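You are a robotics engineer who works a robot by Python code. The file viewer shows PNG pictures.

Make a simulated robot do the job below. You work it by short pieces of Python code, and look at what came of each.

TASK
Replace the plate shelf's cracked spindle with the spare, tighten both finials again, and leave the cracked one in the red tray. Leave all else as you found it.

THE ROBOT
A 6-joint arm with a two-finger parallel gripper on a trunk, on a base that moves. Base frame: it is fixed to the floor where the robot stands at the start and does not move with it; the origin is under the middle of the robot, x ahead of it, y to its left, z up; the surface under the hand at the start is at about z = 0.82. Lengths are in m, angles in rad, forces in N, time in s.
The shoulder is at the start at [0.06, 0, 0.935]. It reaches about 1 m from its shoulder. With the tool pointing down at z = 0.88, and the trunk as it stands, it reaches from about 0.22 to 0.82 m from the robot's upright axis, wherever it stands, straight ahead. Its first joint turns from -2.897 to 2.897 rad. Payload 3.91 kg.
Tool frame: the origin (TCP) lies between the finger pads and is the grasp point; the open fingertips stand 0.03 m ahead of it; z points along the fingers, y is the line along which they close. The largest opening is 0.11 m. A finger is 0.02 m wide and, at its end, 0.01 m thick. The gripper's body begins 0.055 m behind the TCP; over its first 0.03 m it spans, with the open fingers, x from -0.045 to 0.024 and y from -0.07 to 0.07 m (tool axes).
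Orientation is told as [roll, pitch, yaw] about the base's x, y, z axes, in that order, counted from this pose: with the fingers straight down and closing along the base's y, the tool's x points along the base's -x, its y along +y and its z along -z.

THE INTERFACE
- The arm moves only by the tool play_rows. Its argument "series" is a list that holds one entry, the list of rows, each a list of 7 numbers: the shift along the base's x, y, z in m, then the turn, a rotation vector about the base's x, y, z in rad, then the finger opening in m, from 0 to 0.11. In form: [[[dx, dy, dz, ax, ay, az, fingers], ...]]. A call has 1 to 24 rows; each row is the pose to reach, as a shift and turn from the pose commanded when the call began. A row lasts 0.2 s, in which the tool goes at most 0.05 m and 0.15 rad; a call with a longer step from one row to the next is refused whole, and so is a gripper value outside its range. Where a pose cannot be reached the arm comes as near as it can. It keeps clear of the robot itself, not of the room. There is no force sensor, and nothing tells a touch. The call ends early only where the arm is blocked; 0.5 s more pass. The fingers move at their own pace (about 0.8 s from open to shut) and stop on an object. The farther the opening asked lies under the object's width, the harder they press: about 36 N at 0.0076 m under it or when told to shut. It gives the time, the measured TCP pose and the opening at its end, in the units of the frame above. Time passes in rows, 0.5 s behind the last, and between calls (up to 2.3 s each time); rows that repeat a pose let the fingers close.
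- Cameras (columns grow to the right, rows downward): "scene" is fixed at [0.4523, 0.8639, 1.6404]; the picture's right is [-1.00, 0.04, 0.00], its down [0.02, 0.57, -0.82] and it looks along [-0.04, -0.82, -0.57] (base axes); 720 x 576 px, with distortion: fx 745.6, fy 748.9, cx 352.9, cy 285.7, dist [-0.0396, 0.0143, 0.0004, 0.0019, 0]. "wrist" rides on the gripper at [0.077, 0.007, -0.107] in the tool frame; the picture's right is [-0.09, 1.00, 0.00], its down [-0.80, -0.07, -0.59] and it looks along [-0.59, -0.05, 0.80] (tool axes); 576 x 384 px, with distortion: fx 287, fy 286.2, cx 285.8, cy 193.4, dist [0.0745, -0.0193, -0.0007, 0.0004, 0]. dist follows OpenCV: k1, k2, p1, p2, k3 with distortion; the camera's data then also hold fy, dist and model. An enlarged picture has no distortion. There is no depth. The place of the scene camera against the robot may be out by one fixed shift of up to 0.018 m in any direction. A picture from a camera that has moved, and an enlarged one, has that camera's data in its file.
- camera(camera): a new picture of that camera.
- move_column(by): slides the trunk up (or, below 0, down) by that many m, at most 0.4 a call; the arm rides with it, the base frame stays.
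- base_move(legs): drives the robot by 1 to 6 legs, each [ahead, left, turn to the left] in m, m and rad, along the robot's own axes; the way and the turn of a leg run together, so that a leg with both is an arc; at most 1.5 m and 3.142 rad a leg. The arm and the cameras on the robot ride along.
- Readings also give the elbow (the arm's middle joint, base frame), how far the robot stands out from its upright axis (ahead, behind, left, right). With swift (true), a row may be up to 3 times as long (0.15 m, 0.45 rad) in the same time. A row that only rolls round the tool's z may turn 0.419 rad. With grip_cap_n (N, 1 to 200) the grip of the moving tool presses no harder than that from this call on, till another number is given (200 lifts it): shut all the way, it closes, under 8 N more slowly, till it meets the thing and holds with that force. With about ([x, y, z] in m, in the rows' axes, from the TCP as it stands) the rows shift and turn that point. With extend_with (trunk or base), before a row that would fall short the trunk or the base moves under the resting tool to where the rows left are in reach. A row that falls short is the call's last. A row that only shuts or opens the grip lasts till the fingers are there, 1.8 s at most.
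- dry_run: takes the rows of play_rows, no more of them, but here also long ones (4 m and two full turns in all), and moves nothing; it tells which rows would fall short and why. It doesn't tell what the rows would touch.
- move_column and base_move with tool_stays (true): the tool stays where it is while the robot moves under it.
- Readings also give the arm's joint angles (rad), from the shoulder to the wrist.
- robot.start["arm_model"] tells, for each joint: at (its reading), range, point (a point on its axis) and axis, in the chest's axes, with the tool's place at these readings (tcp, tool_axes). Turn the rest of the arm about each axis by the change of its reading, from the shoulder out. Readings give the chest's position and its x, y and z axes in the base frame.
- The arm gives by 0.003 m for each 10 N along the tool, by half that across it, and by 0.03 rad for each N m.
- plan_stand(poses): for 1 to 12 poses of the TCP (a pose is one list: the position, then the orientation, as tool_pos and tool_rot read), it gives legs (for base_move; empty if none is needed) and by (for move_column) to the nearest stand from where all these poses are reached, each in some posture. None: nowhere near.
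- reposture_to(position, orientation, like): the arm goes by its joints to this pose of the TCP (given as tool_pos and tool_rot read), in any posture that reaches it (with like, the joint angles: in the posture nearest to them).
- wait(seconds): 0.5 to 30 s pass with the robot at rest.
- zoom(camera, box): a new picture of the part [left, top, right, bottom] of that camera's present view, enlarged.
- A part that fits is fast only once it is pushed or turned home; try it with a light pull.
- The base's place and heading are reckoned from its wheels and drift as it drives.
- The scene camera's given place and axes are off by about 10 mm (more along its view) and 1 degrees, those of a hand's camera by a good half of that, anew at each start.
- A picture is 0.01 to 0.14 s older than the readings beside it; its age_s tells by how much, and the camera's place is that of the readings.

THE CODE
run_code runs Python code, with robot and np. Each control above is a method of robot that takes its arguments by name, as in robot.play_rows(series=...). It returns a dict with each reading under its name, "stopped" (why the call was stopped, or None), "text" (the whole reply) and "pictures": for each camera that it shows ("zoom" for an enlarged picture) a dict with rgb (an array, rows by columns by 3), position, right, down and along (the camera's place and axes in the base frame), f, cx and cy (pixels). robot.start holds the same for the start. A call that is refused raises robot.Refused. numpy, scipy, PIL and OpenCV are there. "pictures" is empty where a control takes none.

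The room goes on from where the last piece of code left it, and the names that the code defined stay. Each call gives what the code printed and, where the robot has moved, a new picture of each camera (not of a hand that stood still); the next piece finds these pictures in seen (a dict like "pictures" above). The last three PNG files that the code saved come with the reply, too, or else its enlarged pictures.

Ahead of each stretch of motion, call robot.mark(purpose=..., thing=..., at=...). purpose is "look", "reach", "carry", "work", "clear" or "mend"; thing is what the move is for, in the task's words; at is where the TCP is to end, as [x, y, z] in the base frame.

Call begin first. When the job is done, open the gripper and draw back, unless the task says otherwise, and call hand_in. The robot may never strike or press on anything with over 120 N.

Request:
begin()

```text
The code runs in /workdir/runs/start0.
time_s: 0.0
tool_pos: [0.2125, -0.3825, 1.0797]
tool_rot: [0.001, 0.0, 0.0]
width: 0.1102
joint angles: [1.03, 0.234, 0.0, 1.419, 0.0, 1.489, -1.03]
elbow: [0.0854, -0.0414, 1.3661]
trunk travel left (down, up): [-0.35, 0.19]
robot x, y, heading: [0.0006, -0.0043, 0.001]
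stands out: [0.317, 0.28, 0.28, 0.452]
chest position: [0.0007, 0.0002, 0.9347]
chest axes: [[1.0, 0.0, 0.0], [0.0, 1.0, 0.001], [0.0, -0.001, 1.0]]
at 0 s; pictures: scene, wrist
```

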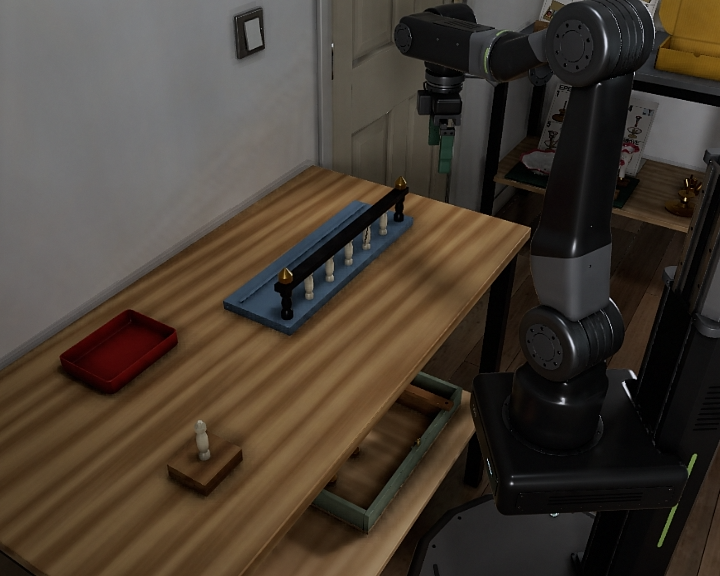

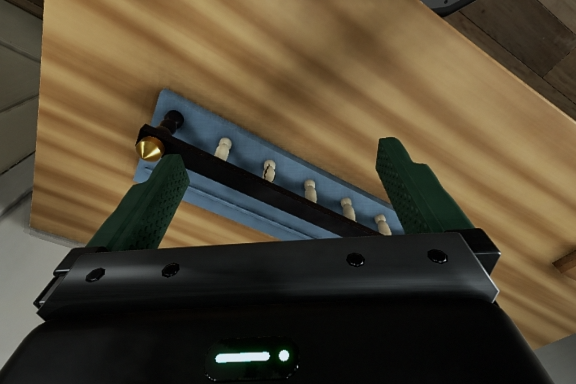

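```python
import pickle, json
from PIL import Image
print(robot.start.keys())
print(robot.start['text'])
print(robot.start['arm_model'])
for k,v in robot.start['pictures'].items():
    print(k,{a:b for a,b in v.items() if a!='rgb'})
z=robot.zoom(camera='scene',box=[210,160,430,345])
print(z['text'])
print({a:b for a,b in z['pictures']['zoom'].items() if a!='rgb'})
z2=robot.zoom(camera='scene',box=[150,400,270,510])
z3=robot.zoom(camera='wrist',box=[120,70,420,270])
```

```text
dict_keys(['stopped', 'text', 'time_s', 'tool_pos', 'tool_rot', 'width', 'joint angles', 'elbow', 'trunk travel left (down, up)', 'robot x, y, heading', 'stands out', 'chest position', 'chest axes', 'pictures', 'arm_model'])
time_s: 0.0
tool_pos: [0.2125, -0.3825, 1.0797]
tool_rot: [0.001, 0.0, 0.0]
width: 0.1102
joint angles: [1.03, 0.234, 0.0, 1.419, 0.0, 1.489, -1.03]
elbow: [0.0854, -0.0414, 1.3661]
trunk travel left (down, up): [-0.35, 0.19]
robot x, y, heading: [0.0006, -0.0043, 0.001]
stands out: [0.317, 0.28, 0.28, 0.452]
chest position: [0.0007, 0.0002, 0.9347]
chest axes: [[1.0, 0.0, 0.0], [0.0, 1.0, 0.001], [0.0, -0.001, 1.0]]
{'at': [1.02922, 0.23405, 0.0, 1.4193, 0.0, 1.48824, -1.02922], 'range': [[-2.86234, 2.86234], [-1.46608, 2.05949], [0.0, 0.0], [0.03491, 2.6529], [-2.86234, 2.86234], [-2.00713, 2.00713], [-3.00197, 3.00197]], 'point': [[0.06, 0.0007, -0.1799], [0.06, 0.0009, 0.0001], [0.0755, -0.0246, 0.1256], [0.0864, -0.0425, 0.43], [0.1434, -0.1374, 0.3708], [0.2134, -0.38, 0.3508], [0.2134, -0.3801, 0.2808]], 'axis': [[0.0, -0.001, -1.0], [0.8569, 0.5155, -0.0005], [0.0, 0.0, 0.0], [0.8569, 0.5155, -0.0005], [0.5137, -0.8541, -0.0817], [0.8569, 0.5155, -0.0006], [-0.0001, -0.001, -1.0]], 'slides': [False, False, False, False, False, False, False], 'tcp': [0.2134, -0.3802, 0.1458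], 'tool_axes': [[-1.0, 0.0001, 0.0001], [0.0001, 1.0, -0.001], [-0.0001, -0.001, -1.0]]}
scene {'position': array([0.4523, 0.8639, 1.6404]), 'right': array([-0.9991,  0.0432,  0.    ]), 'down': array([ 0.0245,  0.5667, -0.8235]), 'along': array([-0.0356, -0.8228, -0.5673]), 'f': 745.6, 'cx': 352.9, 'cy': 285.7, 'fy': 748.9, 'dist': array([-0.0396,  0.0143,  0.0004,  0.0019,  0.    ]), 'model': 'radial', 'age_s': 0.022}
wrist {'position': array([ 0.1368, -0.3753,  1.1872]), 'right': array([0.0878, 0.9961, 0.0014]), 'down': array([ 0.8005, -0.0714,  0.595 ]), 'along': array([ 0.5929, -0.0512, -0.8037]), 'f': 287.0, 'cx': 285.8, 'cy': 193.4, 'fy': 286.2, 'dist': array([ 0.0745, -0.0193, -0.0007,  0.0004,  0.    ]), 'model': 'radial', 'age_s': 0.037}
3.13 times; it has an f, cx and cy of its own
{'position': array([0.4523, 0.8639, 1.6404]), 'right': array([-0.9991,  0.0432,  0.    ]), 'down': array([ 0.0245,  0.5667, -0.8235]), 'along': array([-0.0356, -0.8228, -0.5673]), 'f': 2334.0, 'cx': 463.7, 'cy': 393.2, 'age_s': 0.022}
at 0 s; pictures: 002_zoom.png, 003_zoom.png, 004_zoom.png
```

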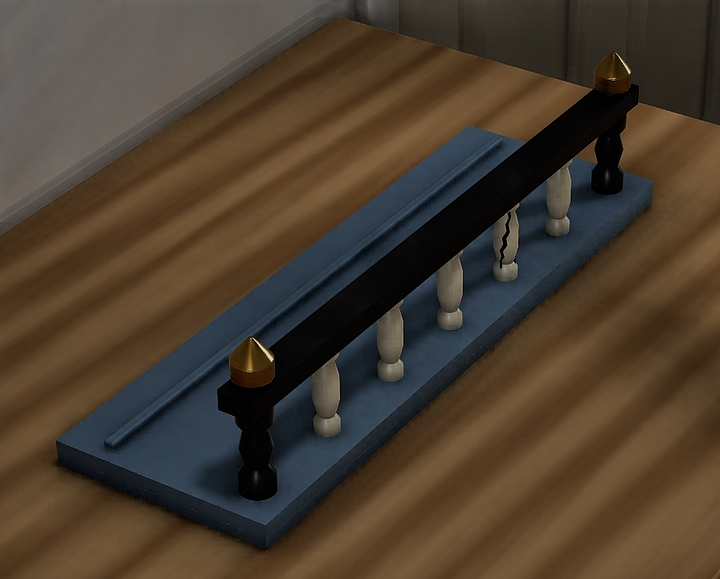

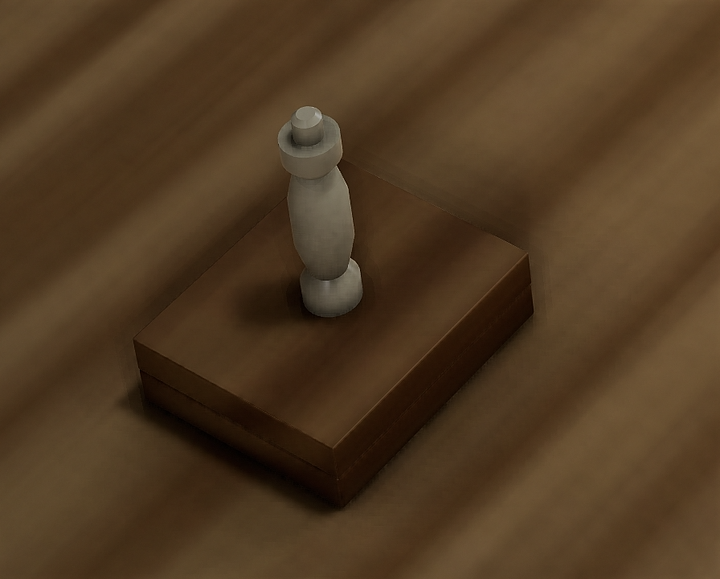

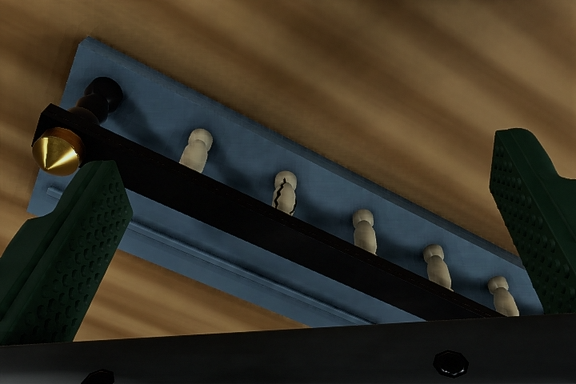

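```python
import cv2
def save(pic,name,gain=1.0,gamma=0.6):
    im=pic['rgb'].astype(float)/255
    im=np.clip(im*gain,0,1)**gamma
    Image.fromarray((im*255).astype(np.uint8)).save(name)
Z={}
Z['sA']=robot.zoom(camera='scene',box=[340,160,460,256])['pictures']['zoom']
Z['sB']=robot.zoom(camera='scene',box=[240,245,360,341])['pictures']['zoom']
Z['wA']=robot.zoom(camera='wrist',box=[120,80,270,180])['pictures']['zoom']
for k in Z: save(Z[k],k+'.png'); print(k,Z[k]['rgb'].shape,Z[k]['f'],Z[k]['cx'],Z[k]['cy'])
```

```text
sA (579, 720, 3) 4467.9 77.4 753.6
sB (579, 720, 3) 4464.9 677.2 245.7
wA (384, 576, 3) 1110.2 632.1 434.6
at 0 s; pictures: sA.png, sB.png, wA.png
```

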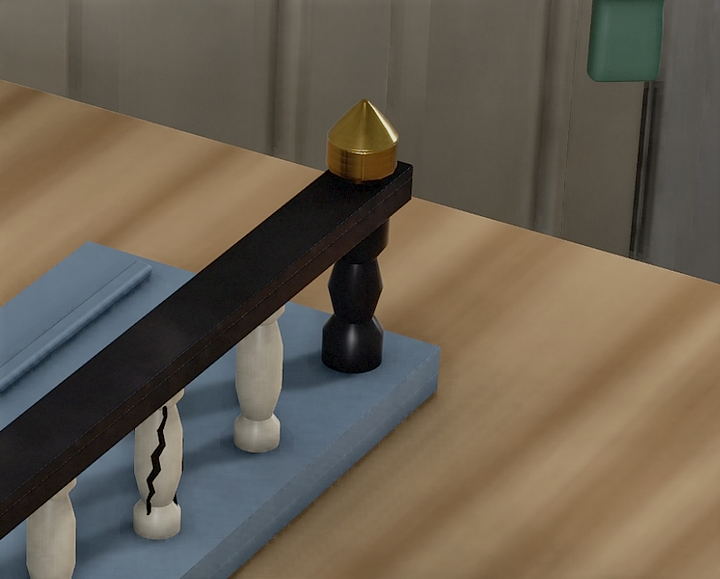

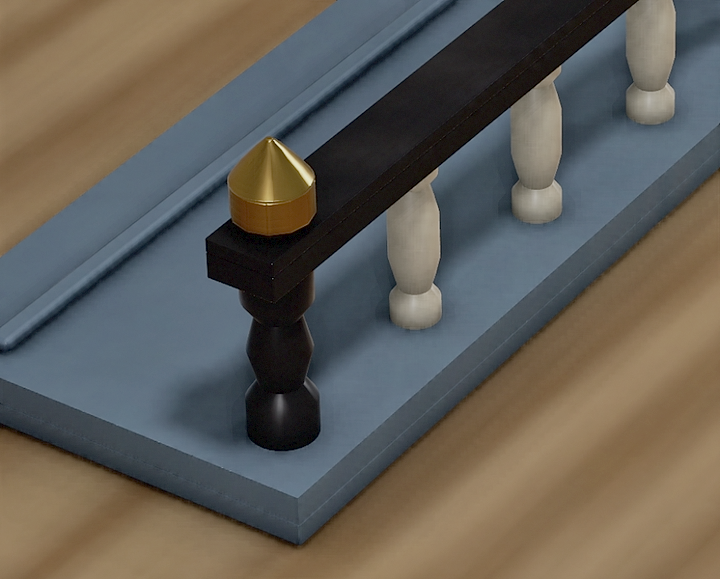

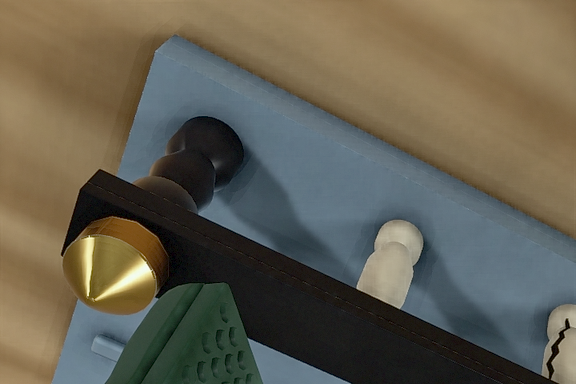

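```python
from scipy.spatial.transform import Rotation as Rot
def ray(p,u,v):
    if 'dist' in p and p['dist'] is not None:
        K=np.array([[p['f'],0,p['cx']],[0,p.get('fy',p['f']),p['cy']],[0,0,1]])
        x,y=cv2.undistortPoints(np.array([[[u,v]]],float),K,np.array(p['dist'],float))[0,0]
    else:
        x=(u-p['cx'])/p['f']; y=(v-p['cy'])/p.get('fy',p['f'])
    d=np.array(p['along'])+x*np.array(p['right'])+y*np.array(p['down'])
    return np.array(p['position'],float),d/np.linalg.norm(d)
def onz(p,u,v,z):
    o,d=ray(p,u,v); return o+d*(z-o[2])/d[2]
def tri(*obs):
    A=np.zeros((3,3));b=np.zeros(3);rs=[ray(*o) for o in obs]
    for o,d in rs:
        M=np.eye(3)-np.outer(d,d);A+=M;b+=M@o
    X=np.linalg.solve(A,b)
    return X,[round(float(np.linalg.norm(np.cross(X-o,d))),4) for o,d in rs]
def proj(p,X):
    q=np.array(X)-np.array(p['position']); c=np.array([q@p['right'],q@p['down'],q@p['along']])
    if 'dist' in p and p['dist'] is not None:
        K=np.array([[p['f'],0,p['cx']],[0,p.get('fy',p['f']),p['cy']],[0,0,1]])
        return cv2.projectPoints(c[None],np.zeros(3),np.zeros(3),K,np.array(p['dist'],float))[0][0,0]
    return np.array([p['cx']+p['f']*c[0]/c[2],p['cy']+p['f']*c[1]/c[2]])
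np.set_printoptions(precision=4,suppress=True,linewidth=150)
print('tipA',tri((Z['sA'],365,99),(Z['wA'],92,299)))
print('corner top',tri((Z['sA'],440,347),(Z['wA'],155,52)))
print('corner bot',tri((Z['sA'],437,392),(Z['wA'],175,35)))
print('rail corner top',tri((Z['sA'],412,165),(Z['wA'],80,188)))
print('rail corner bot',tri((Z['sA'],411,197),(Z['wA'],100,169)))
S0=robot.start['pictures']['scene'];W0=robot.start['pictures']['wrist']
print('table corner',tri((S0,531,228),(W0,45,-30)))
print('table corner far',tri((S0,313,165),(W0,28,232)))
```

```text
tipA (array([ 0.2809, -0.5365,  0.9365]), [0.0145, 0.0145])
corner top (array([ 0.2474, -0.54  ,  0.8383]), [0.0146, 0.0146])
corner bot (array([ 0.2476, -0.5395,  0.8201]), [0.0145, 0.0145])
rail corner top (array([ 0.2616, -0.5427,  0.9085]), [0.0145, 0.0145])
rail corner bot (array([ 0.2613, -0.5413,  0.8969]), [0.0146, 0.0146])
table corner (array([ 0.0596, -0.5643,  0.8309]), [0.0671, 0.0671])
table corner far (array([ 0.4744, -0.8716,  0.8064]), [0.0114, 0.0114])
at 0 s; pictures: none, as the robot has not moved
```

```python
print('scene only')
for n,(p,u,v,z) in dict(tipA=(Z['sA'],365,99,.9365),tipB=(Z['sB'],270,137,.9365),cornerA=(Z['sA'],440,347,.838),cornerB=(Z['sB'],298,498,.838),cornerAback=(Z['sA'],90,241,.838),
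   cornerBback=(S0,223,301,.838),tc1=(S0,531,228,.82),tc2=(S0,313,165,.82),te=(S0,240,575,.82),spare=(S0,205,457,.84),
   tr1=(S0,130,310,.845),tr2=(S0,178,331,.845),tr3=(S0,108,383,.845),tr4=(S0,60,357,.845)).items():
    print(n,onz(p,u,v,z))
print('wrist only')
for n,(p,u,v,z) in dict(tipA=(Z['wA'],92,299,.9365),cornerA=(Z['wA'],155,52,.838),tc2=(W0,28,232,.82),e1=(W0,420,2,.82),e2=(W0,574,110,.82),e3=(W0,44,2,.82)).items():
    print(n,onz(p,u,v,z))
Z['sG']=robot.zoom(camera='scene',box=[380,80,500,190])['pictures']['zoom']
save(Z['sG'],'sG.png')
Z['wF']=robot.zoom(camera='wrist',box=[60,100,510,300])['pictures']['zoom']
save(Z['wF'],'wF.png')
tp=np.array(robot.start['tool_pos'])
for s in(-1,1):
  for x in (-.01,.01):
    for y in (.055,.065):
        X=tp+[x,s*y,-.03]
        print(s,x,y,proj(Z['sG'],X),proj(Z['wF'],X))
```

```text
scene only
tipA [ 0.2892 -0.5593  0.9365]
tipB [ 0.5229 -0.2172  0.9365]
cornerA [ 0.2585 -0.5554  0.838 ]
cornerB [ 0.5185 -0.1746  0.838 ]
cornerAback [ 0.3823 -0.6426  0.838 ]
cornerBback [ 0.6437 -0.2608  0.838 ]
tc1 [ 0.0021 -0.5306  0.82  ]
tc2 [ 0.4788 -0.8673  0.82  ]
te [0.5693 0.3009 0.82  ]
spare [0.6313 0.1218 0.84  ]
tr1 [ 0.8077 -0.2303  0.845 ]
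tr2 [ 0.7114 -0.1652  0.845 ]
tr3 [ 0.8035 -0.0354  0.845 ]
tr4 [ 0.8985 -0.103   0.845 ]
wrist only
tipA [ 0.2661 -0.526   0.9365]
cornerA [ 0.2334 -0.5326  0.838 ]
tc2 [ 0.4502 -0.8382  0.82  ]
e1 [ 0.1733 -0.2383  0.82  ]
e2 [ 0.3101 -0.0273  0.82  ]
e3 [ 0.142  -0.6242  0.82  ]
-1 -0.01 0.055 [436.4723 367.7628] [148.4852 121.5025]
-1 -0.01 0.065 [432.1939 356.297 ] [124.1956 123.4838]
-1 0.01 0.055 [381.4689 368.7602] [162.6849 163.0076]
-1 0.01 0.065 [377.5066 357.2829] [140.0967 164.7178]
1 -0.01 0.055 [487.0435 503.2904] [426.8361  98.7969]
1 -0.01 0.065 [491.9858 516.5355] [453.2019  96.6462]
1 0.01 0.055 [428.3061 504.4289] [420.7635 143.4681]
1 0.01 0.065 [432.8837 517.6883] [445.1355 141.6228]
at 0 s; pictures: sG.png, wF.png
```

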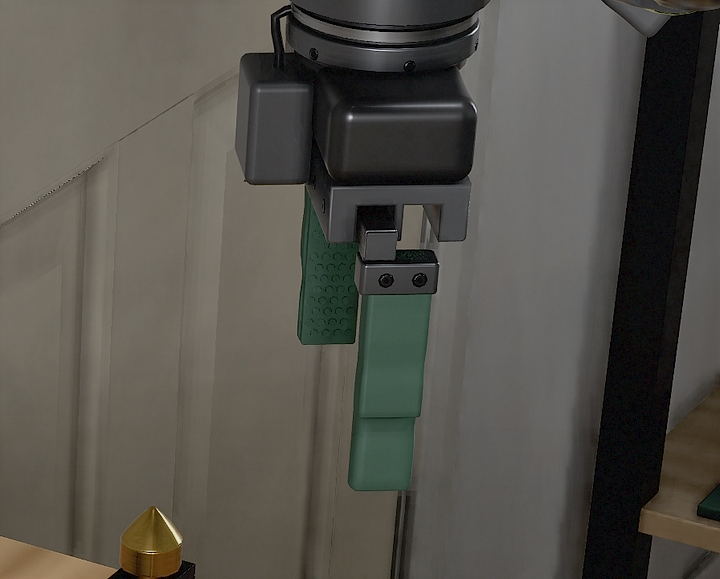

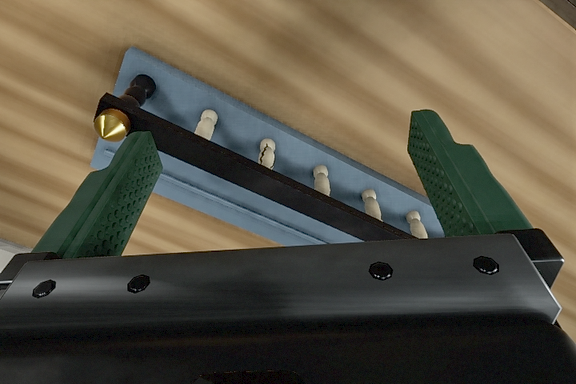

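```python
R0=np.diag([-1.,1,-1])
class C: pass
cmd=C(); cmd.p=np.array([0.2125,-0.3825,1.0797]); cmd.yaw=0.0; cmd.w=0.11; cmd.tilt=Rot.identity()
LOG=[]
def show(r):
    print('t',r['time_s'],'pos',r['tool_pos'],'rot',r['tool_rot'],'w',r['width'],'q',r['joint angles'],'stopped',r['stopped'],'| cmd',cmd.p,round(cmd.yaw,3))
def send(poses,dry=False,**kw):
    # poses: list of (p,yaw,w) absolute
    r=None
    for i in range(0,len(poses),24):
        ch=poses[i:i+24]
        rows=[[*map(float,np.array(p)-cmd.p),0.,0.,float(y-cmd.yaw),float(w)] for p,y,w in ch]
        if dry:
            r=robot.dry_run(series=[rows]); print(r['text']); continue
        r=robot.play_rows(series=[rows],**kw)
        cmd.p=np.array(ch[-1][0],float);cmd.yaw=ch[-1][1];cmd.w=ch[-1][2]
        LOG.append(r); show(r)
        if r['stopped']: print(r['text']); break
    return r
def ease(n,a=0.3):
    # trapezoid speed profile, n rows
    t=np.arange(1,n+1)/n; v=1/(1-a)
    return np.where(t<a,v*t*t/(2*a),np.where(t<=1-a,v*(t-a/2),1-v*(1-t)**2/(2*a)))
def line(p,yaw=None,w=None,vmax=0.04,rmax=0.145,start=None,a=0.2,nmin=1):
    p0,y0,w0=start if start else (cmd.p,cmd.yaw,cmd.w)
    p=np.array(p,float);p0=np.array(p0,float); yaw=y0 if yaw is None else yaw; w=w0 if w is None else w
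    n=max(nmin,int(np.ceil(max(np.linalg.norm(p-p0)/vmax,abs(yaw-y0)/rmax)/(1-a))))
    return [(p0+(p-p0)*s,y0+(yaw-y0)*s,w) for s in ease(n,a)]
def zoomat(cam,c,half,name=None,gamma=0.65):
    W,H=(576,384) if cam=='wrist' else (720,576)
    hw=half; hh=half*H/W
    u=min(max(c[0],hw),W-hw); v=min(max(c[1],hh),H-hh)
    p=robot.zoom(camera=cam,box=[int(round(u-hw)),int(round(v-hh)),int(round(u+hw)),int(round(v+hh))])['pictures']['zoom']
    if name: Z[name]=p; save(p,name+'.png',gamma=gamma)
    return p
robot.mark(purpose='reach',thing='far finial',at=[0.266,-0.526,0.94])
r=send(line([0.245,-0.47,1.05],-1.35,0.07))
print(r['text']); print(r['pictures'].keys())
```

```text
t 3.5 pos [0.2455, -0.4688, 1.0511] rot [0.0, 0.001, -1.349] w 0.07 q [1.063, 0.459, 0.0, 1.213, 0.002, 1.47, 0.286] stopped None | cmd [ 0.245 -0.47   1.05 ] -1.35
time_s: 3.5
tool_pos: [0.2455, -0.4688, 1.0511]
tool_rot: [0.0, 0.001, -1.349]
width: 0.07
joint angles: [1.063, 0.459, 0.0, 1.213, 0.002, 1.47, 0.286]
elbow: [0.1308, -0.1251, 1.341]
joints allow a turn about the tool's z of: [2.618, -3.142]
trunk travel left (down, up): [-0.35, 0.19]
robot x, y, heading: [0.0006, -0.0043, 0.001]
stands out: [0.351, 0.28, 0.28, 0.518]
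chest position: [0.0008, -0.0001, 0.9347]
chest axes: [[1.0, 0.0, -0.0001], [0.0, 1.0, 0.0013], [0.0001, -0.0013, 1.0]]
dict_keys([])
at 4 s; pictures: scene, wrist
```

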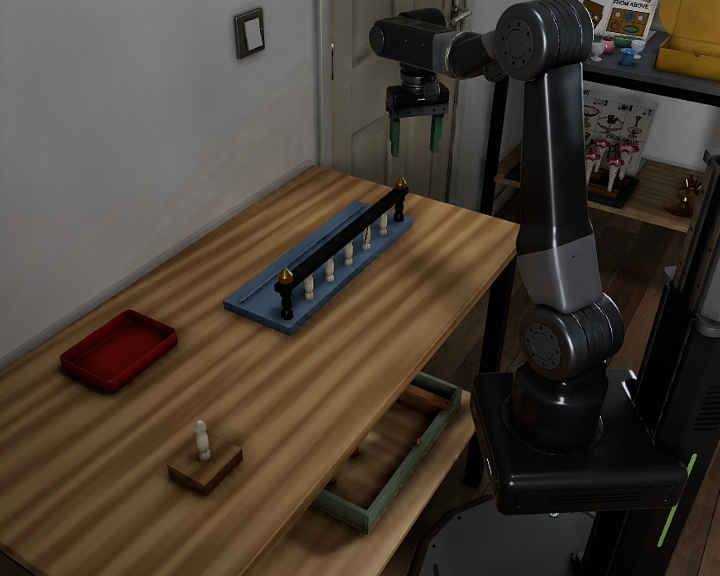

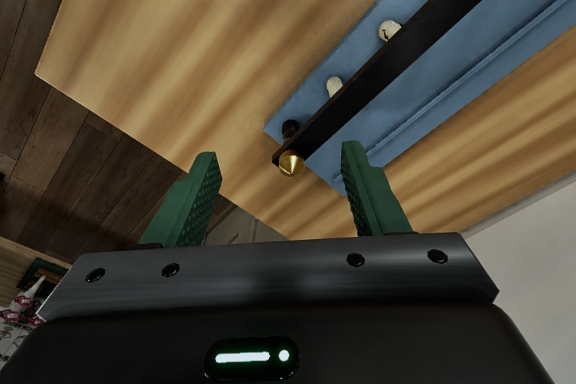

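```python
W1=seen['wrist'];S1=seen['scene']
print({a:b for a,b in W1.items() if a!='rgb'})
zoomat('wrist',(300,150),72,'w1a')
zoomat('wrist',(290,150),120,'w1b')
zoomat('scene',(415,140),60,'s1g')
for k in ['w1a','w1b','s1g']: print(k,Z[k]['f'],Z[k]['cx'],Z[k]['cy'])
```

```text
{'position': array([ 0.2361, -0.3919,  1.1581]), 'right': array([0.9912, 0.1323, 0.0015]), 'down': array([ 0.1057, -0.799 ,  0.592 ]), 'along': array([ 0.0795, -0.5867, -0.8059]), 'f': 287.0, 'cx': 285.8, 'cy': 193.4, 'fy': 286.2, 'dist': array([ 0.0745, -0.0193, -0.0007,  0.0004,  0.    ]), 'model': 'radial', 'age_s': 0.029}
w1a 1154.0 231.7 365.3
w1b 694.3 278.2 295.2
s1g 4458.7 -12.0 1159.0
at 4 s; pictures: w1a.png, w1b.png, s1g.png
```

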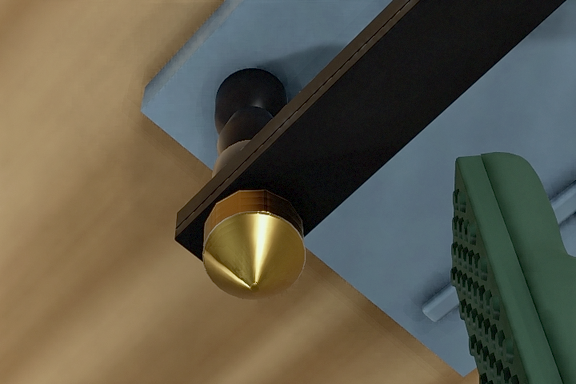

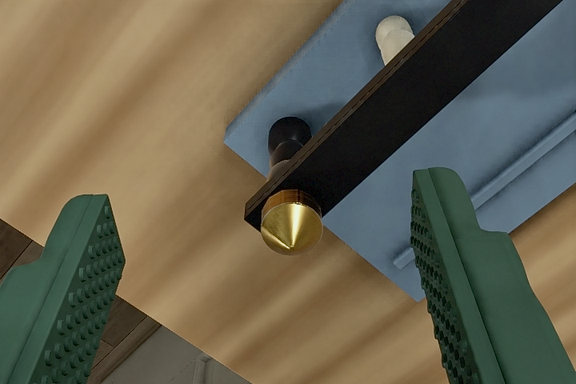

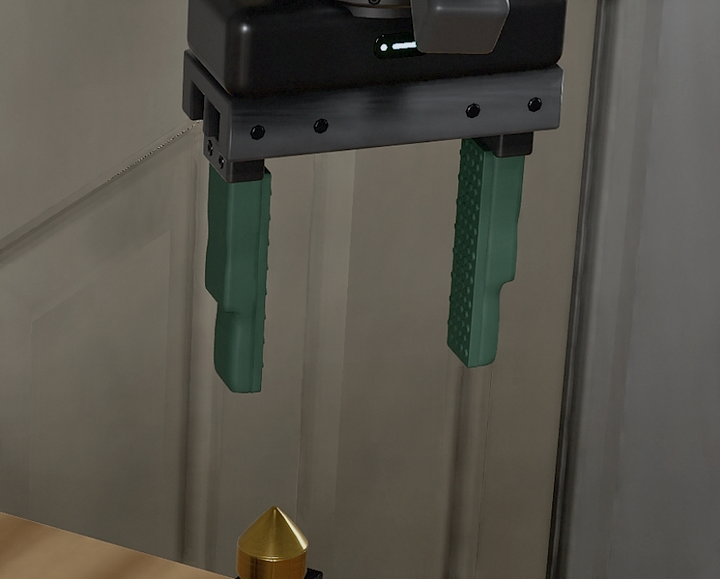

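```python
print('tipA',tri((Z['w1a'],253,288),(Z['wA'],92,299)))
print('corner top',tri((Z['w1a'],141,110),(Z['wA'],155,52)))
r=send(line([0.262,-0.51,1.02],-2.7,0.06))
```

```text
tipA (array([ 0.2578, -0.5178,  0.9539]), [0.002, 0.002])
corner top (array([ 0.2291, -0.5267,  0.8543]), [0.0013, 0.0013])
t 6.2 pos [0.2628, -0.5078, 1.0209] rot [0.007, 0.0, -2.698] w 0.0602 q [1.072, 0.571, 0.0, 1.133, 0.0, 1.435, 1.628] stopped None | cmd [ 0.262 -0.51   1.02 ] -2.7
at 6 s; pictures: scene, wrist
```

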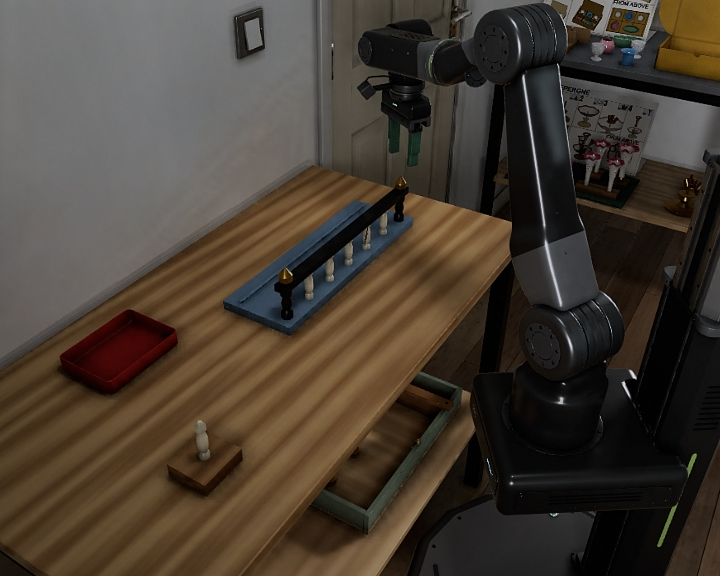

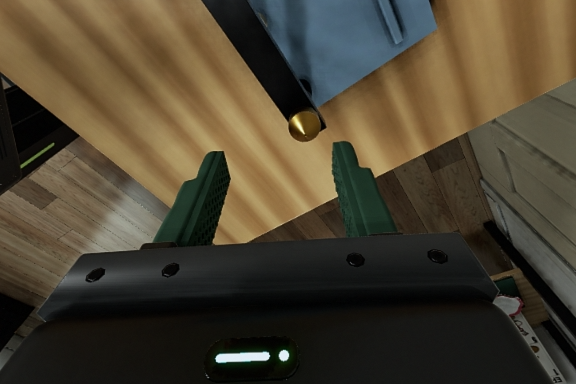

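```python
W2=seen['wrist'];S2=seen['scene']
c=proj(W2,[0.266,-0.526,0.92]);print(c)
zoomat('wrist',c,72,'w2a')
zoomat('wrist',c,144,'w2b')
zoomat('scene',(405,160),60,'s2g')
for k in ['w2a','w2b','s2g']: print(k,Z[k]['f'],Z[k]['cx'],Z[k]['cy'])
```

```text
[310.6615 112.785 ]
w2a 1156.5 187.9 512.2
w2b 584.7 239.1 351.6
s2g 4464.9 47.6 1040.0
at 6 s; pictures: w2a.png, w2b.png, s2g.png
```

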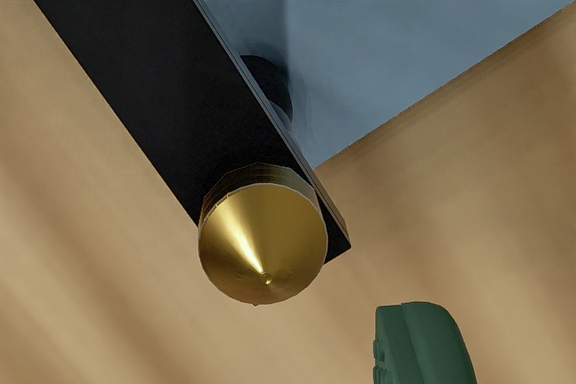

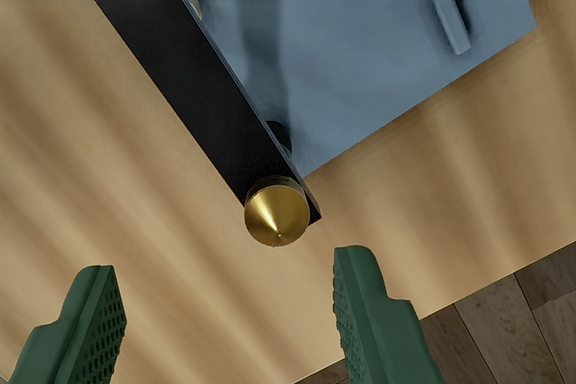

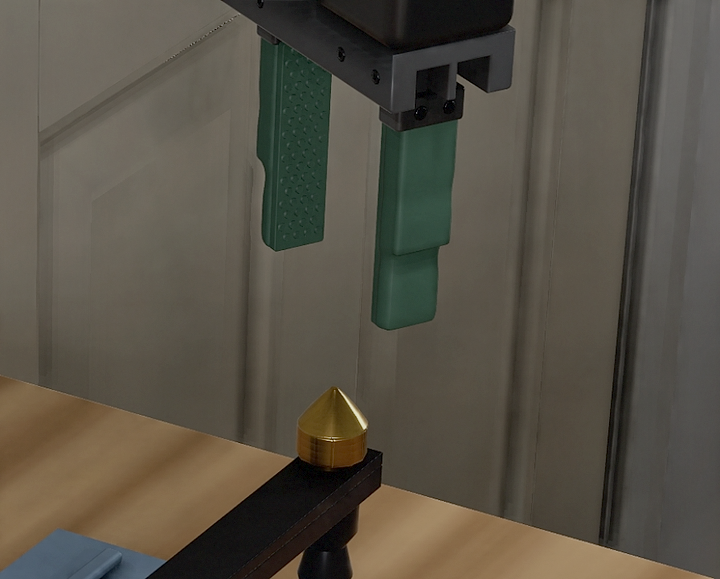

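```python
print('tipA',tri((Z['w1a'],253,288),(Z['wA'],92,299),(Z['w2a'],268,281)))
r=send(line([0.261,-0.522,1.0],-4.0,0.055))
W3=robot.camera(camera='wrist')['pictures']['wrist']
c=proj(W3,[0.262,-0.52,0.93]);print(c)
zoomat('wrist',c,72,'w3a')
zoomat('wrist',c,144,'w3b')
zoomat('scene',(405,165),60,'s3g')
for k in ['w3a','w3b','s3g']: print(k,Z[k]['f'],Z[k]['cx'],Z[k]['cy'])
```

```text
tipA (array([ 0.2595, -0.5219,  0.9484]), [0.0017, 0.0028, 0.0012])
t 8.8 pos [0.2625, -0.5214, 1.0012] rot [-0.004, -0.004, 2.279] w 0.055 q [1.084, 0.614, 0.0, 1.122, 0.002, 1.408, 2.92] stopped None | cmd [ 0.261 -0.522  1.   ] -4.0
[283.149  128.0121]
w3a 1153.4 299.1 452.6
w3b 583.2 293.5 321.7
s3g 4464.9 47.6 1010.2
at 9 s; pictures: scene, wrist, w3a.png, w3b.png, s3g.png
```

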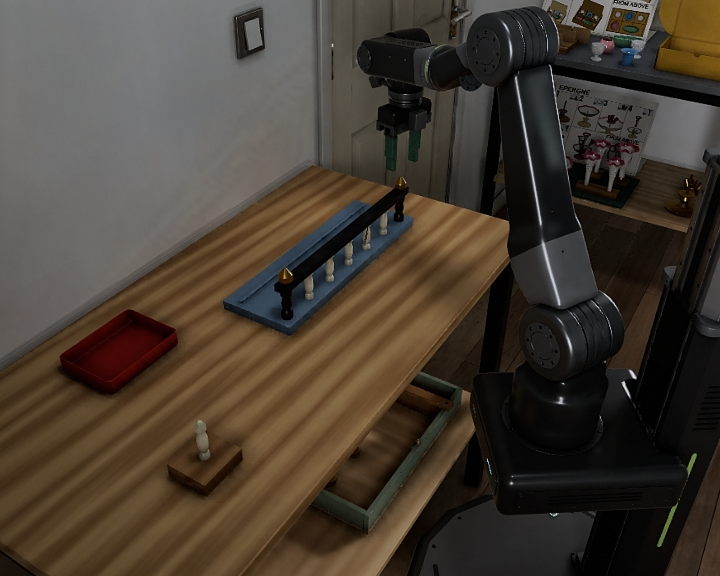

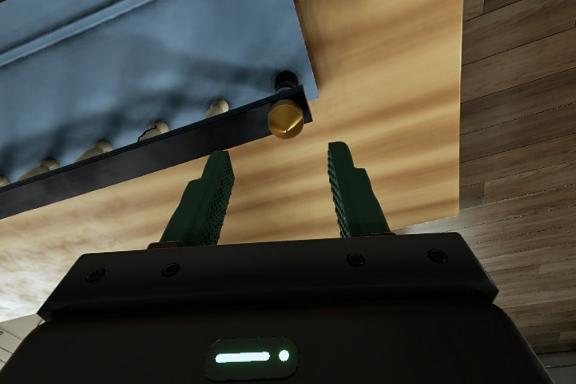

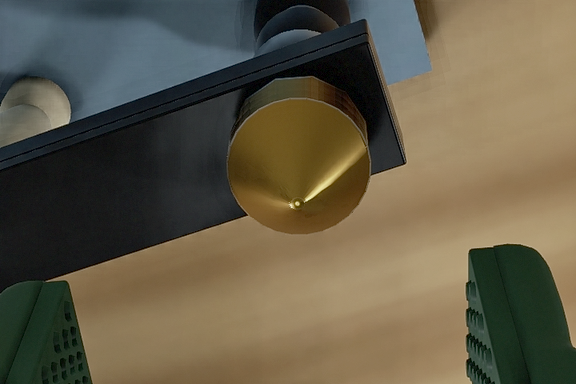

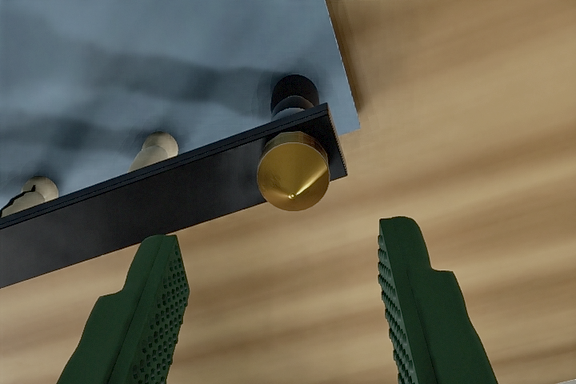

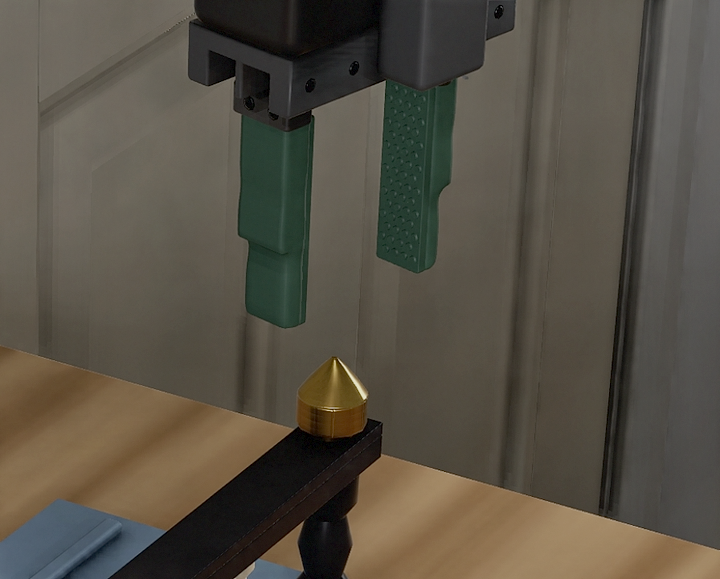

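```python
from scipy.optimize import least_squares
def toolT(r):
    return np.array(r['tool_pos'],float), Rot.from_euler('xyz',r['tool_rot']).as_matrix()@R0
def camR(p):
    M=np.array([p['right'],p['down'],p['along']]).T
    U,_,Vt=np.linalg.svd(M); return U@Vt
Ms=[]
for p,r in zip([W0,W1,W2,W3],[robot.start]+LOG[:3]):
    t,R=toolT(r); m=R.T@(p['position']-t); M=R.T@camR(p); Ms.append((m,M)); print(m,Rot.from_matrix(M).as_rotvec())
m0=np.mean([a for a,b in Ms],0); M0=Rot.from_matrix(np.array([b for a,b in Ms])).mean().as_matrix()
def toolfrom(p):
    R=camR(p)@M0.T; return p['position']-R@m0,R
def crops(items,name,half=24,sc=6,gamma=0.6,cols=4):
    tiles=[]
    for p,u,v in items:
        im=(np.clip(p['rgb']/255.,0,1)**gamma*255).astype(np.uint8)
        Mx=np.array([[sc,0,half*sc-u*sc],[0,sc,half*sc-v*sc]],float)
        t=cv2.warpAffine(im,Mx,(2*half*sc,2*half*sc),flags=cv2.INTER_CUBIC)
        c=half*sc
        for d in(-1,1):
            cv2.line(t,(c+d*8,c),(c+d*24,c),(255,0,0),1);cv2.line(t,(c,c+d*8),(c,c+d*24),(255,0,0),1)
        cv2.putText(t,f'{len(tiles)}:{u:.1f},{v:.1f}',(2,14),0,.5,(255,255,0),1)
        tiles.append(t)
    while len(tiles)%cols: tiles.append(np.zeros_like(tiles[0]))
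    Image.fromarray(np.vstack([np.hstack(tiles[i:i+cols]) for i in range(0,len(tiles),cols)])).save(name)
OBS={'tipA':[(Z['wA'],92,299),(Z['w1a'],253,288),(Z['w2a'],268,281),(Z['w3a'],297,204),(Z['sA'],365,99)],
'railAft':[(Z['wA'],80,188),(Z['w1a'],175,238),(Z['w3a'],406,163),(Z['sA'],412,165)],
'railAbt':[(Z['wA'],62,255),(Z['w2a'],351,247),(Z['w3a'],366,40)],
'brdAft':[(Z['wA'],155,52),(Z['w1a'],141,110),(Z['w3a'],431,70),(Z['sA'],440,347)],
'brdAbt':[(Z['w2b'],536,29),(Z['w1b'],417,302),(Z['sA'],90,241)],
'tc1':[(W1,36,73),(W3,458,215),(W2,246,243),(S0,531,228)],
'tc2':[(W0,28,232),(S0,313,165)]}
al=[o for k in OBS for o in OBS[k]]
crops(al[:16],'c1.png',half=20,sc=6); crops(al[16:],'c2.png',half=20,sc=6)
```

```text
[ 0.0757  0.0073 -0.1075] [-0.4827 -0.5265  1.5967]
[ 0.0772  0.0077 -0.1069] [-0.4813 -0.5237  1.5988]
[ 0.0758  0.0067 -0.1069] [-0.4789 -0.5307  1.5954]
[ 0.077   0.0078 -0.1073] [-0.4852 -0.5251  1.5955]
at 9 s; pictures: c1.png, c2.png
```

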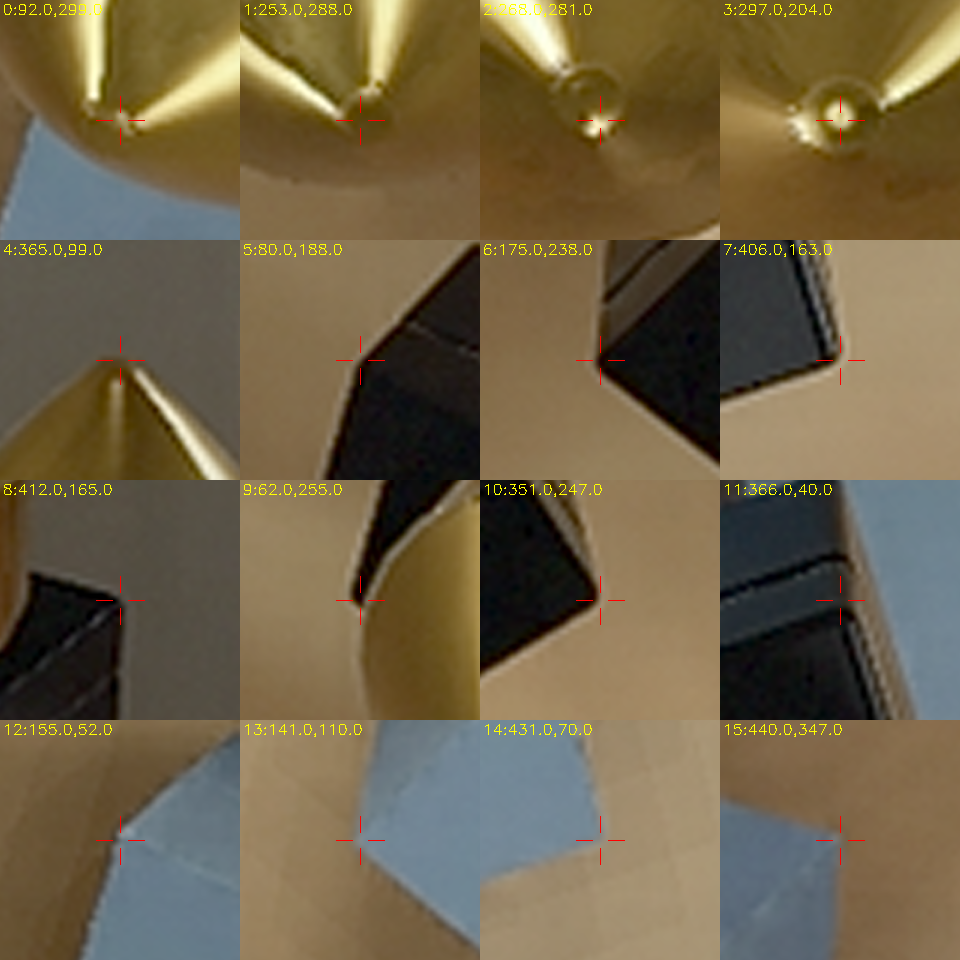

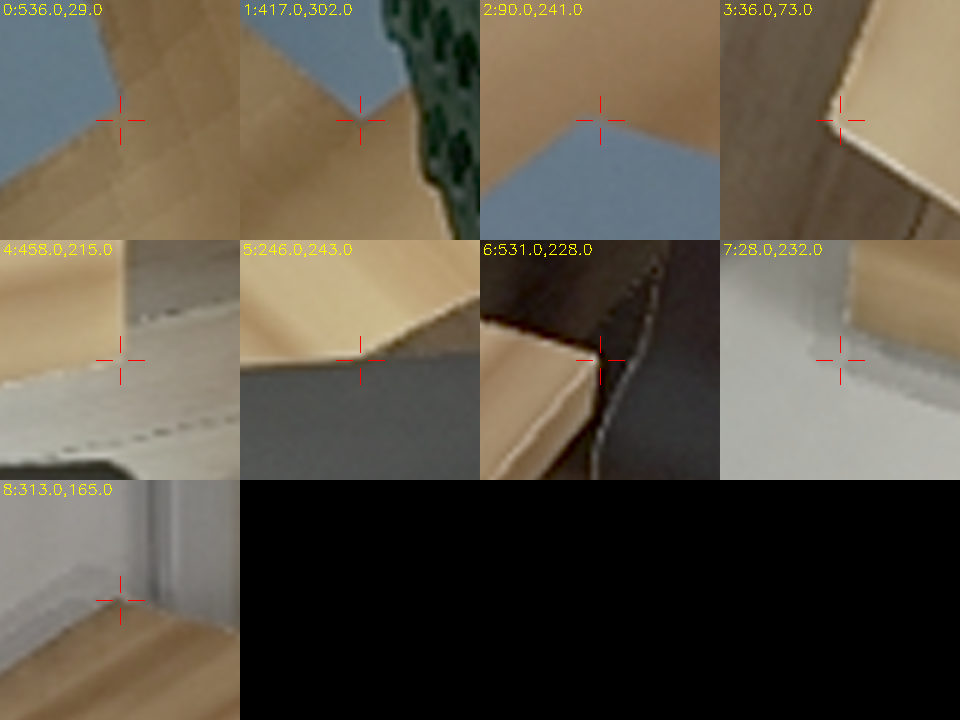

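```python
OBS={'tipA':[(Z['wA'],91,297),(Z['w1a'],254,287),(Z['w2a'],266,277),(Z['w3a'],297,203),(Z['sA'],365,99)],
'railAft':[(Z['wA'],80,188),(Z['w1a'],174.5,238.5),(Z['w3a'],406.5,163),(Z['sA'],412.5,165)],
'railAbt':[(Z['w2a'],351.5,247.5),(Z['w3a'],366,42)],
'brdAft':[(Z['wA'],154.5,51),(Z['w1a'],140.5,110.5),(Z['w3a'],431.5,71.5),(Z['sA'],440,347)],
'brdAbt':[(Z['w2b'],537,27.5),(Z['w1b'],417,302),(Z['sA'],89,240.5)],
'tc1':[(W1,34.3,74),(W3,459,215),(S0,531,227.5)],
'tc2':[(W0,28.5,226.5),(S0,313,165)]}
SP=np.array(S0['position'])
def isscene(p): return np.linalg.norm(np.array(p['position'])-SP)<1e-3
cal=np.zeros(12)
def fix(p,c=None):
    c=cal if c is None else c
    d=c[6:12] if isscene(p) else c[:6]
    R=camR(p); q=dict(p); q['position']=np.array(p['position'])+R@d[:3]
    R2=R@Rot.from_rotvec(d[3:]).as_matrix(); q['right'],q['down'],q['along']=R2.T
    return q
# fingertip corners seen from the scene camera: (zoom, wrist pic for the pose, tool-frame point, u, v)
def ftips(Wp,w):
    t,R=toolfrom(Wp)
    return {(sx,sy,o):t+R@np.array([sx*.01,sy*(w/2+o*0.01),.03]) for sx in(-1,1) for sy in(-1,1) for o in (0,1)}
FO=[]
def solve(verbose=True,sp=0.0003):
    global cal,PT
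    names=list(OBS); X0=[tri(*[(fix(p),u,v) for p,u,v in OBS[k]])[0] for k in names]
    def res(x,det=False):
        c=x[:12];out=[];dd=[]
        for i,k in enumerate(names):
            X=x[12+3*i:15+3*i]
            for p,u,v in OBS[k]:
                q=fix(p,c); e=proj(q,X)-[u,v]; D=np.linalg.norm(X-q['position'])
                s=np.hypot(1.0,p['f']*sp/D); out+=list(e/s); dd.append((k,'S' if isscene(p) else 'w',e*D/p['f']*1000))
        for p,X,u,v,sg in FO:
            q=fix(p,c); e=proj(q,X)-[u,v]; D=np.linalg.norm(X-q['position']); out+=list(e*D/p['f']/sg); dd.append(('F','S' if isscene(p) else 'w',e*D/p['f']*1000))
        out+=list(c[:3]/.005)+list(c[3:6]/.008)+list(c[6:9]/.015)+list(c[9:]/.015)
        return dd if det else np.array(out)
    s=least_squares(res,np.r_[cal,np.ravel(X0)],x_scale=0.001)
    cal=s.x[:12]; PT={k:s.x[12+3*i:15+3*i] for i,k in enumerate(names)}
    cov=np.linalg.inv(s.jac.T@s.jac); sd=np.sqrt(np.diag(cov))
    print('cost',s.cost,'n',len(s.fun),'\ncal',cal,'\nsd ',sd[:12])
    for i,k in enumerate(names): print(k,PT[k],sd[12+3*i:15+3*i])
    if verbose:
        for d in res(s.x,True): print(d[0],d[1],np.round(d[2],2),end='; ')
solve()
def overlay(p,pts,name,gamma=.6,sc=1.5):
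    im=(np.clip(p['rgb']/255.,0,1)**gamma*255).astype(np.uint8); im=cv2.resize(im,None,fx=sc,fy=sc,interpolation=cv2.INTER_CUBIC)
    q=fix(p)
    for X in pts:
        u,v=(proj(q,X)+.5)*sc-.5
        if abs(u)<5000 and abs(v)<5000: cv2.circle(im,(int(round(u*8)),int(round(v*8))),12,(255,0,0),-1,cv2.LINE_AA,3)
    Image.fromarray(im).save(name)
overlay(Z['s3g'],ftips(W3,.055).values(),'o1.png');overlay(Z['w3b'],ftips(W3,.055).values(),'o2.png')
```

```text
cost 21.584892015853047 n 58 
cal [ 0.0056 -0.0047 -0.0049 -0.0046 -0.0141  0.0044 -0.0064  0.0109  0.013  -0.0011  0.0239  0.0066] 
sd  [0.0007 0.0029 0.004  0.0032 0.0029 0.0024 0.0096 0.0102 0.0087 0.0065 0.0057 0.0058]
tipA [ 0.261  -0.5267  0.9353] [0.0003 0.0003 0.0049]
railAft [ 0.2422 -0.5339  0.9061] [0.0003 0.0003 0.0049]
railAbt [ 0.2607 -0.5473  0.9062] [0.0004 0.0003 0.005 ]
brdAft [ 0.2284 -0.5339  0.8328] [0.0003 0.0003 0.0051]
brdAbt [ 0.3486 -0.62    0.8333] [0.0008 0.0011 0.0054]
tc1 [-0.0288 -0.5116  0.8126] [0.0019 0.0013 0.0056]
tc2 [ 0.4384 -0.847   0.8133] [0.0033 0.0056 0.007 ]
tipA w [-0.32  0.35]; tipA w [-0.59 -0.15]; tipA w [ 0.35 -0.65]; tipA w [0.13 0.47]; tipA S [-0.08  0.21]; railAft w [ 0.12 -0.31]; railAft w [-0.31  0.33]; railAft w [-0.34 -0.05]; railAft S [-0.19 -0.06]; railAbt w [ 0.46 -0.64]; railAbt w [0.44 0.55]; brdAft w [ 0.61 -0.28]; brdAft w [-0.29  0.56]; brdAft w [-0.14 -0.08]; brdAft S [-0.11 -0.11]; brdAbt w [ 0.04 -0.81]; brdAbt w [-0.66  0.29]; brdAbt S [ 0.32 -0.04]; tc1 w [0.33 1.19]; tc1 w [-0.87  0.74]; tc1 S [2.08 0.79]; tc2 w [ 0.19 -0.48]; tc2 S [-0.37 -0.8 ];
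at 9 s; pictures: o1.png, o2.png
```

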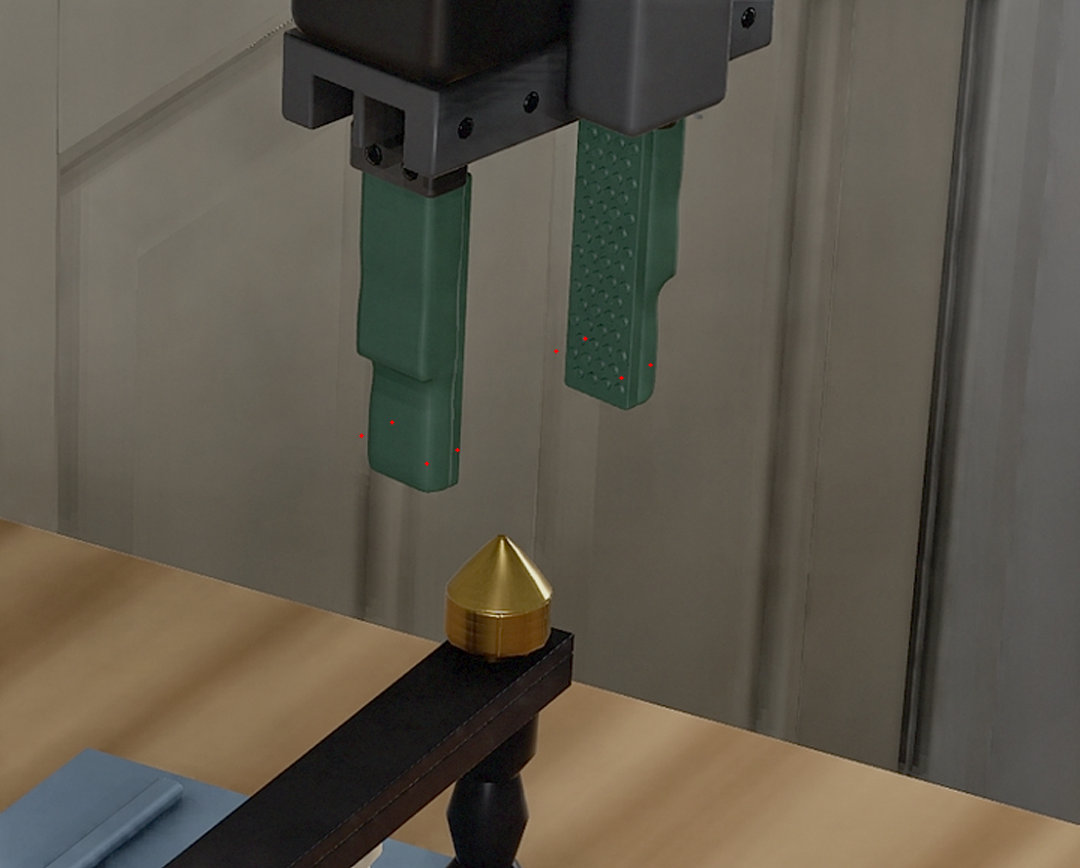

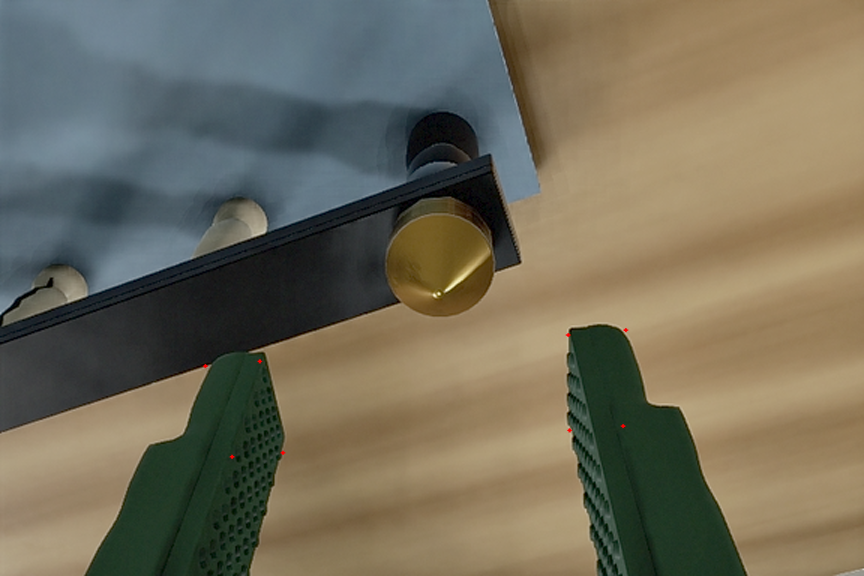

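```python
zoomat('wrist',(285,175),72,'w3f')
zoomat('wrist',(130,270),60,'w3l');zoomat('wrist',(396,260),60,'w3r')
for k in ['sG','s1g','s2g','s3g','w3f']:
    Wp,w={'sG':(W0,.11),'s1g':(W1,.07),'s2g':(W2,.06),'s3g':(W3,.055),'w3f':(W3,.055)}[k]
    print(k,{kk:np.round(proj(fix(Z[k]),X)).tolist() for kk,X in ftips(Wp,w).items() if kk[2]==0})
```

```text
sG {(-1, -1, 0): [302.0, 325.0], (-1, 1, 0): [351.0, 459.0], (1, -1, 0): [357.0, 324.0], (1, 1, 0): [410.0, 458.0]}
s1g {(-1, -1, 0): [445.0, 324.0], (-1, 1, 0): [243.0, 347.0], (1, -1, 0): [467.0, 349.0], (1, 1, 0): [263.0, 372.0]}
s2g {(-1, -1, 0): [421.0, 291.0], (-1, 1, 0): [325.0, 223.0], (1, -1, 0): [370.0, 303.0], (1, 1, 0): [275.0, 235.0]}
s3g {(-1, -1, 0): [304.0, 300.0], (-1, 1, 0): [414.0, 251.0], (1, -1, 0): [261.0, 281.0], (1, 1, 0): [370.0, 234.0]}
w3f {(-1, -1, 0): [84.0, 225.0], (-1, 1, 0): [460.0, 196.0], (1, -1, 0): [53.0, 105.0], (1, 1, 0): [458.0, 71.0]}
at 9 s; pictures: w3f.png, w3l.png, w3r.png
```

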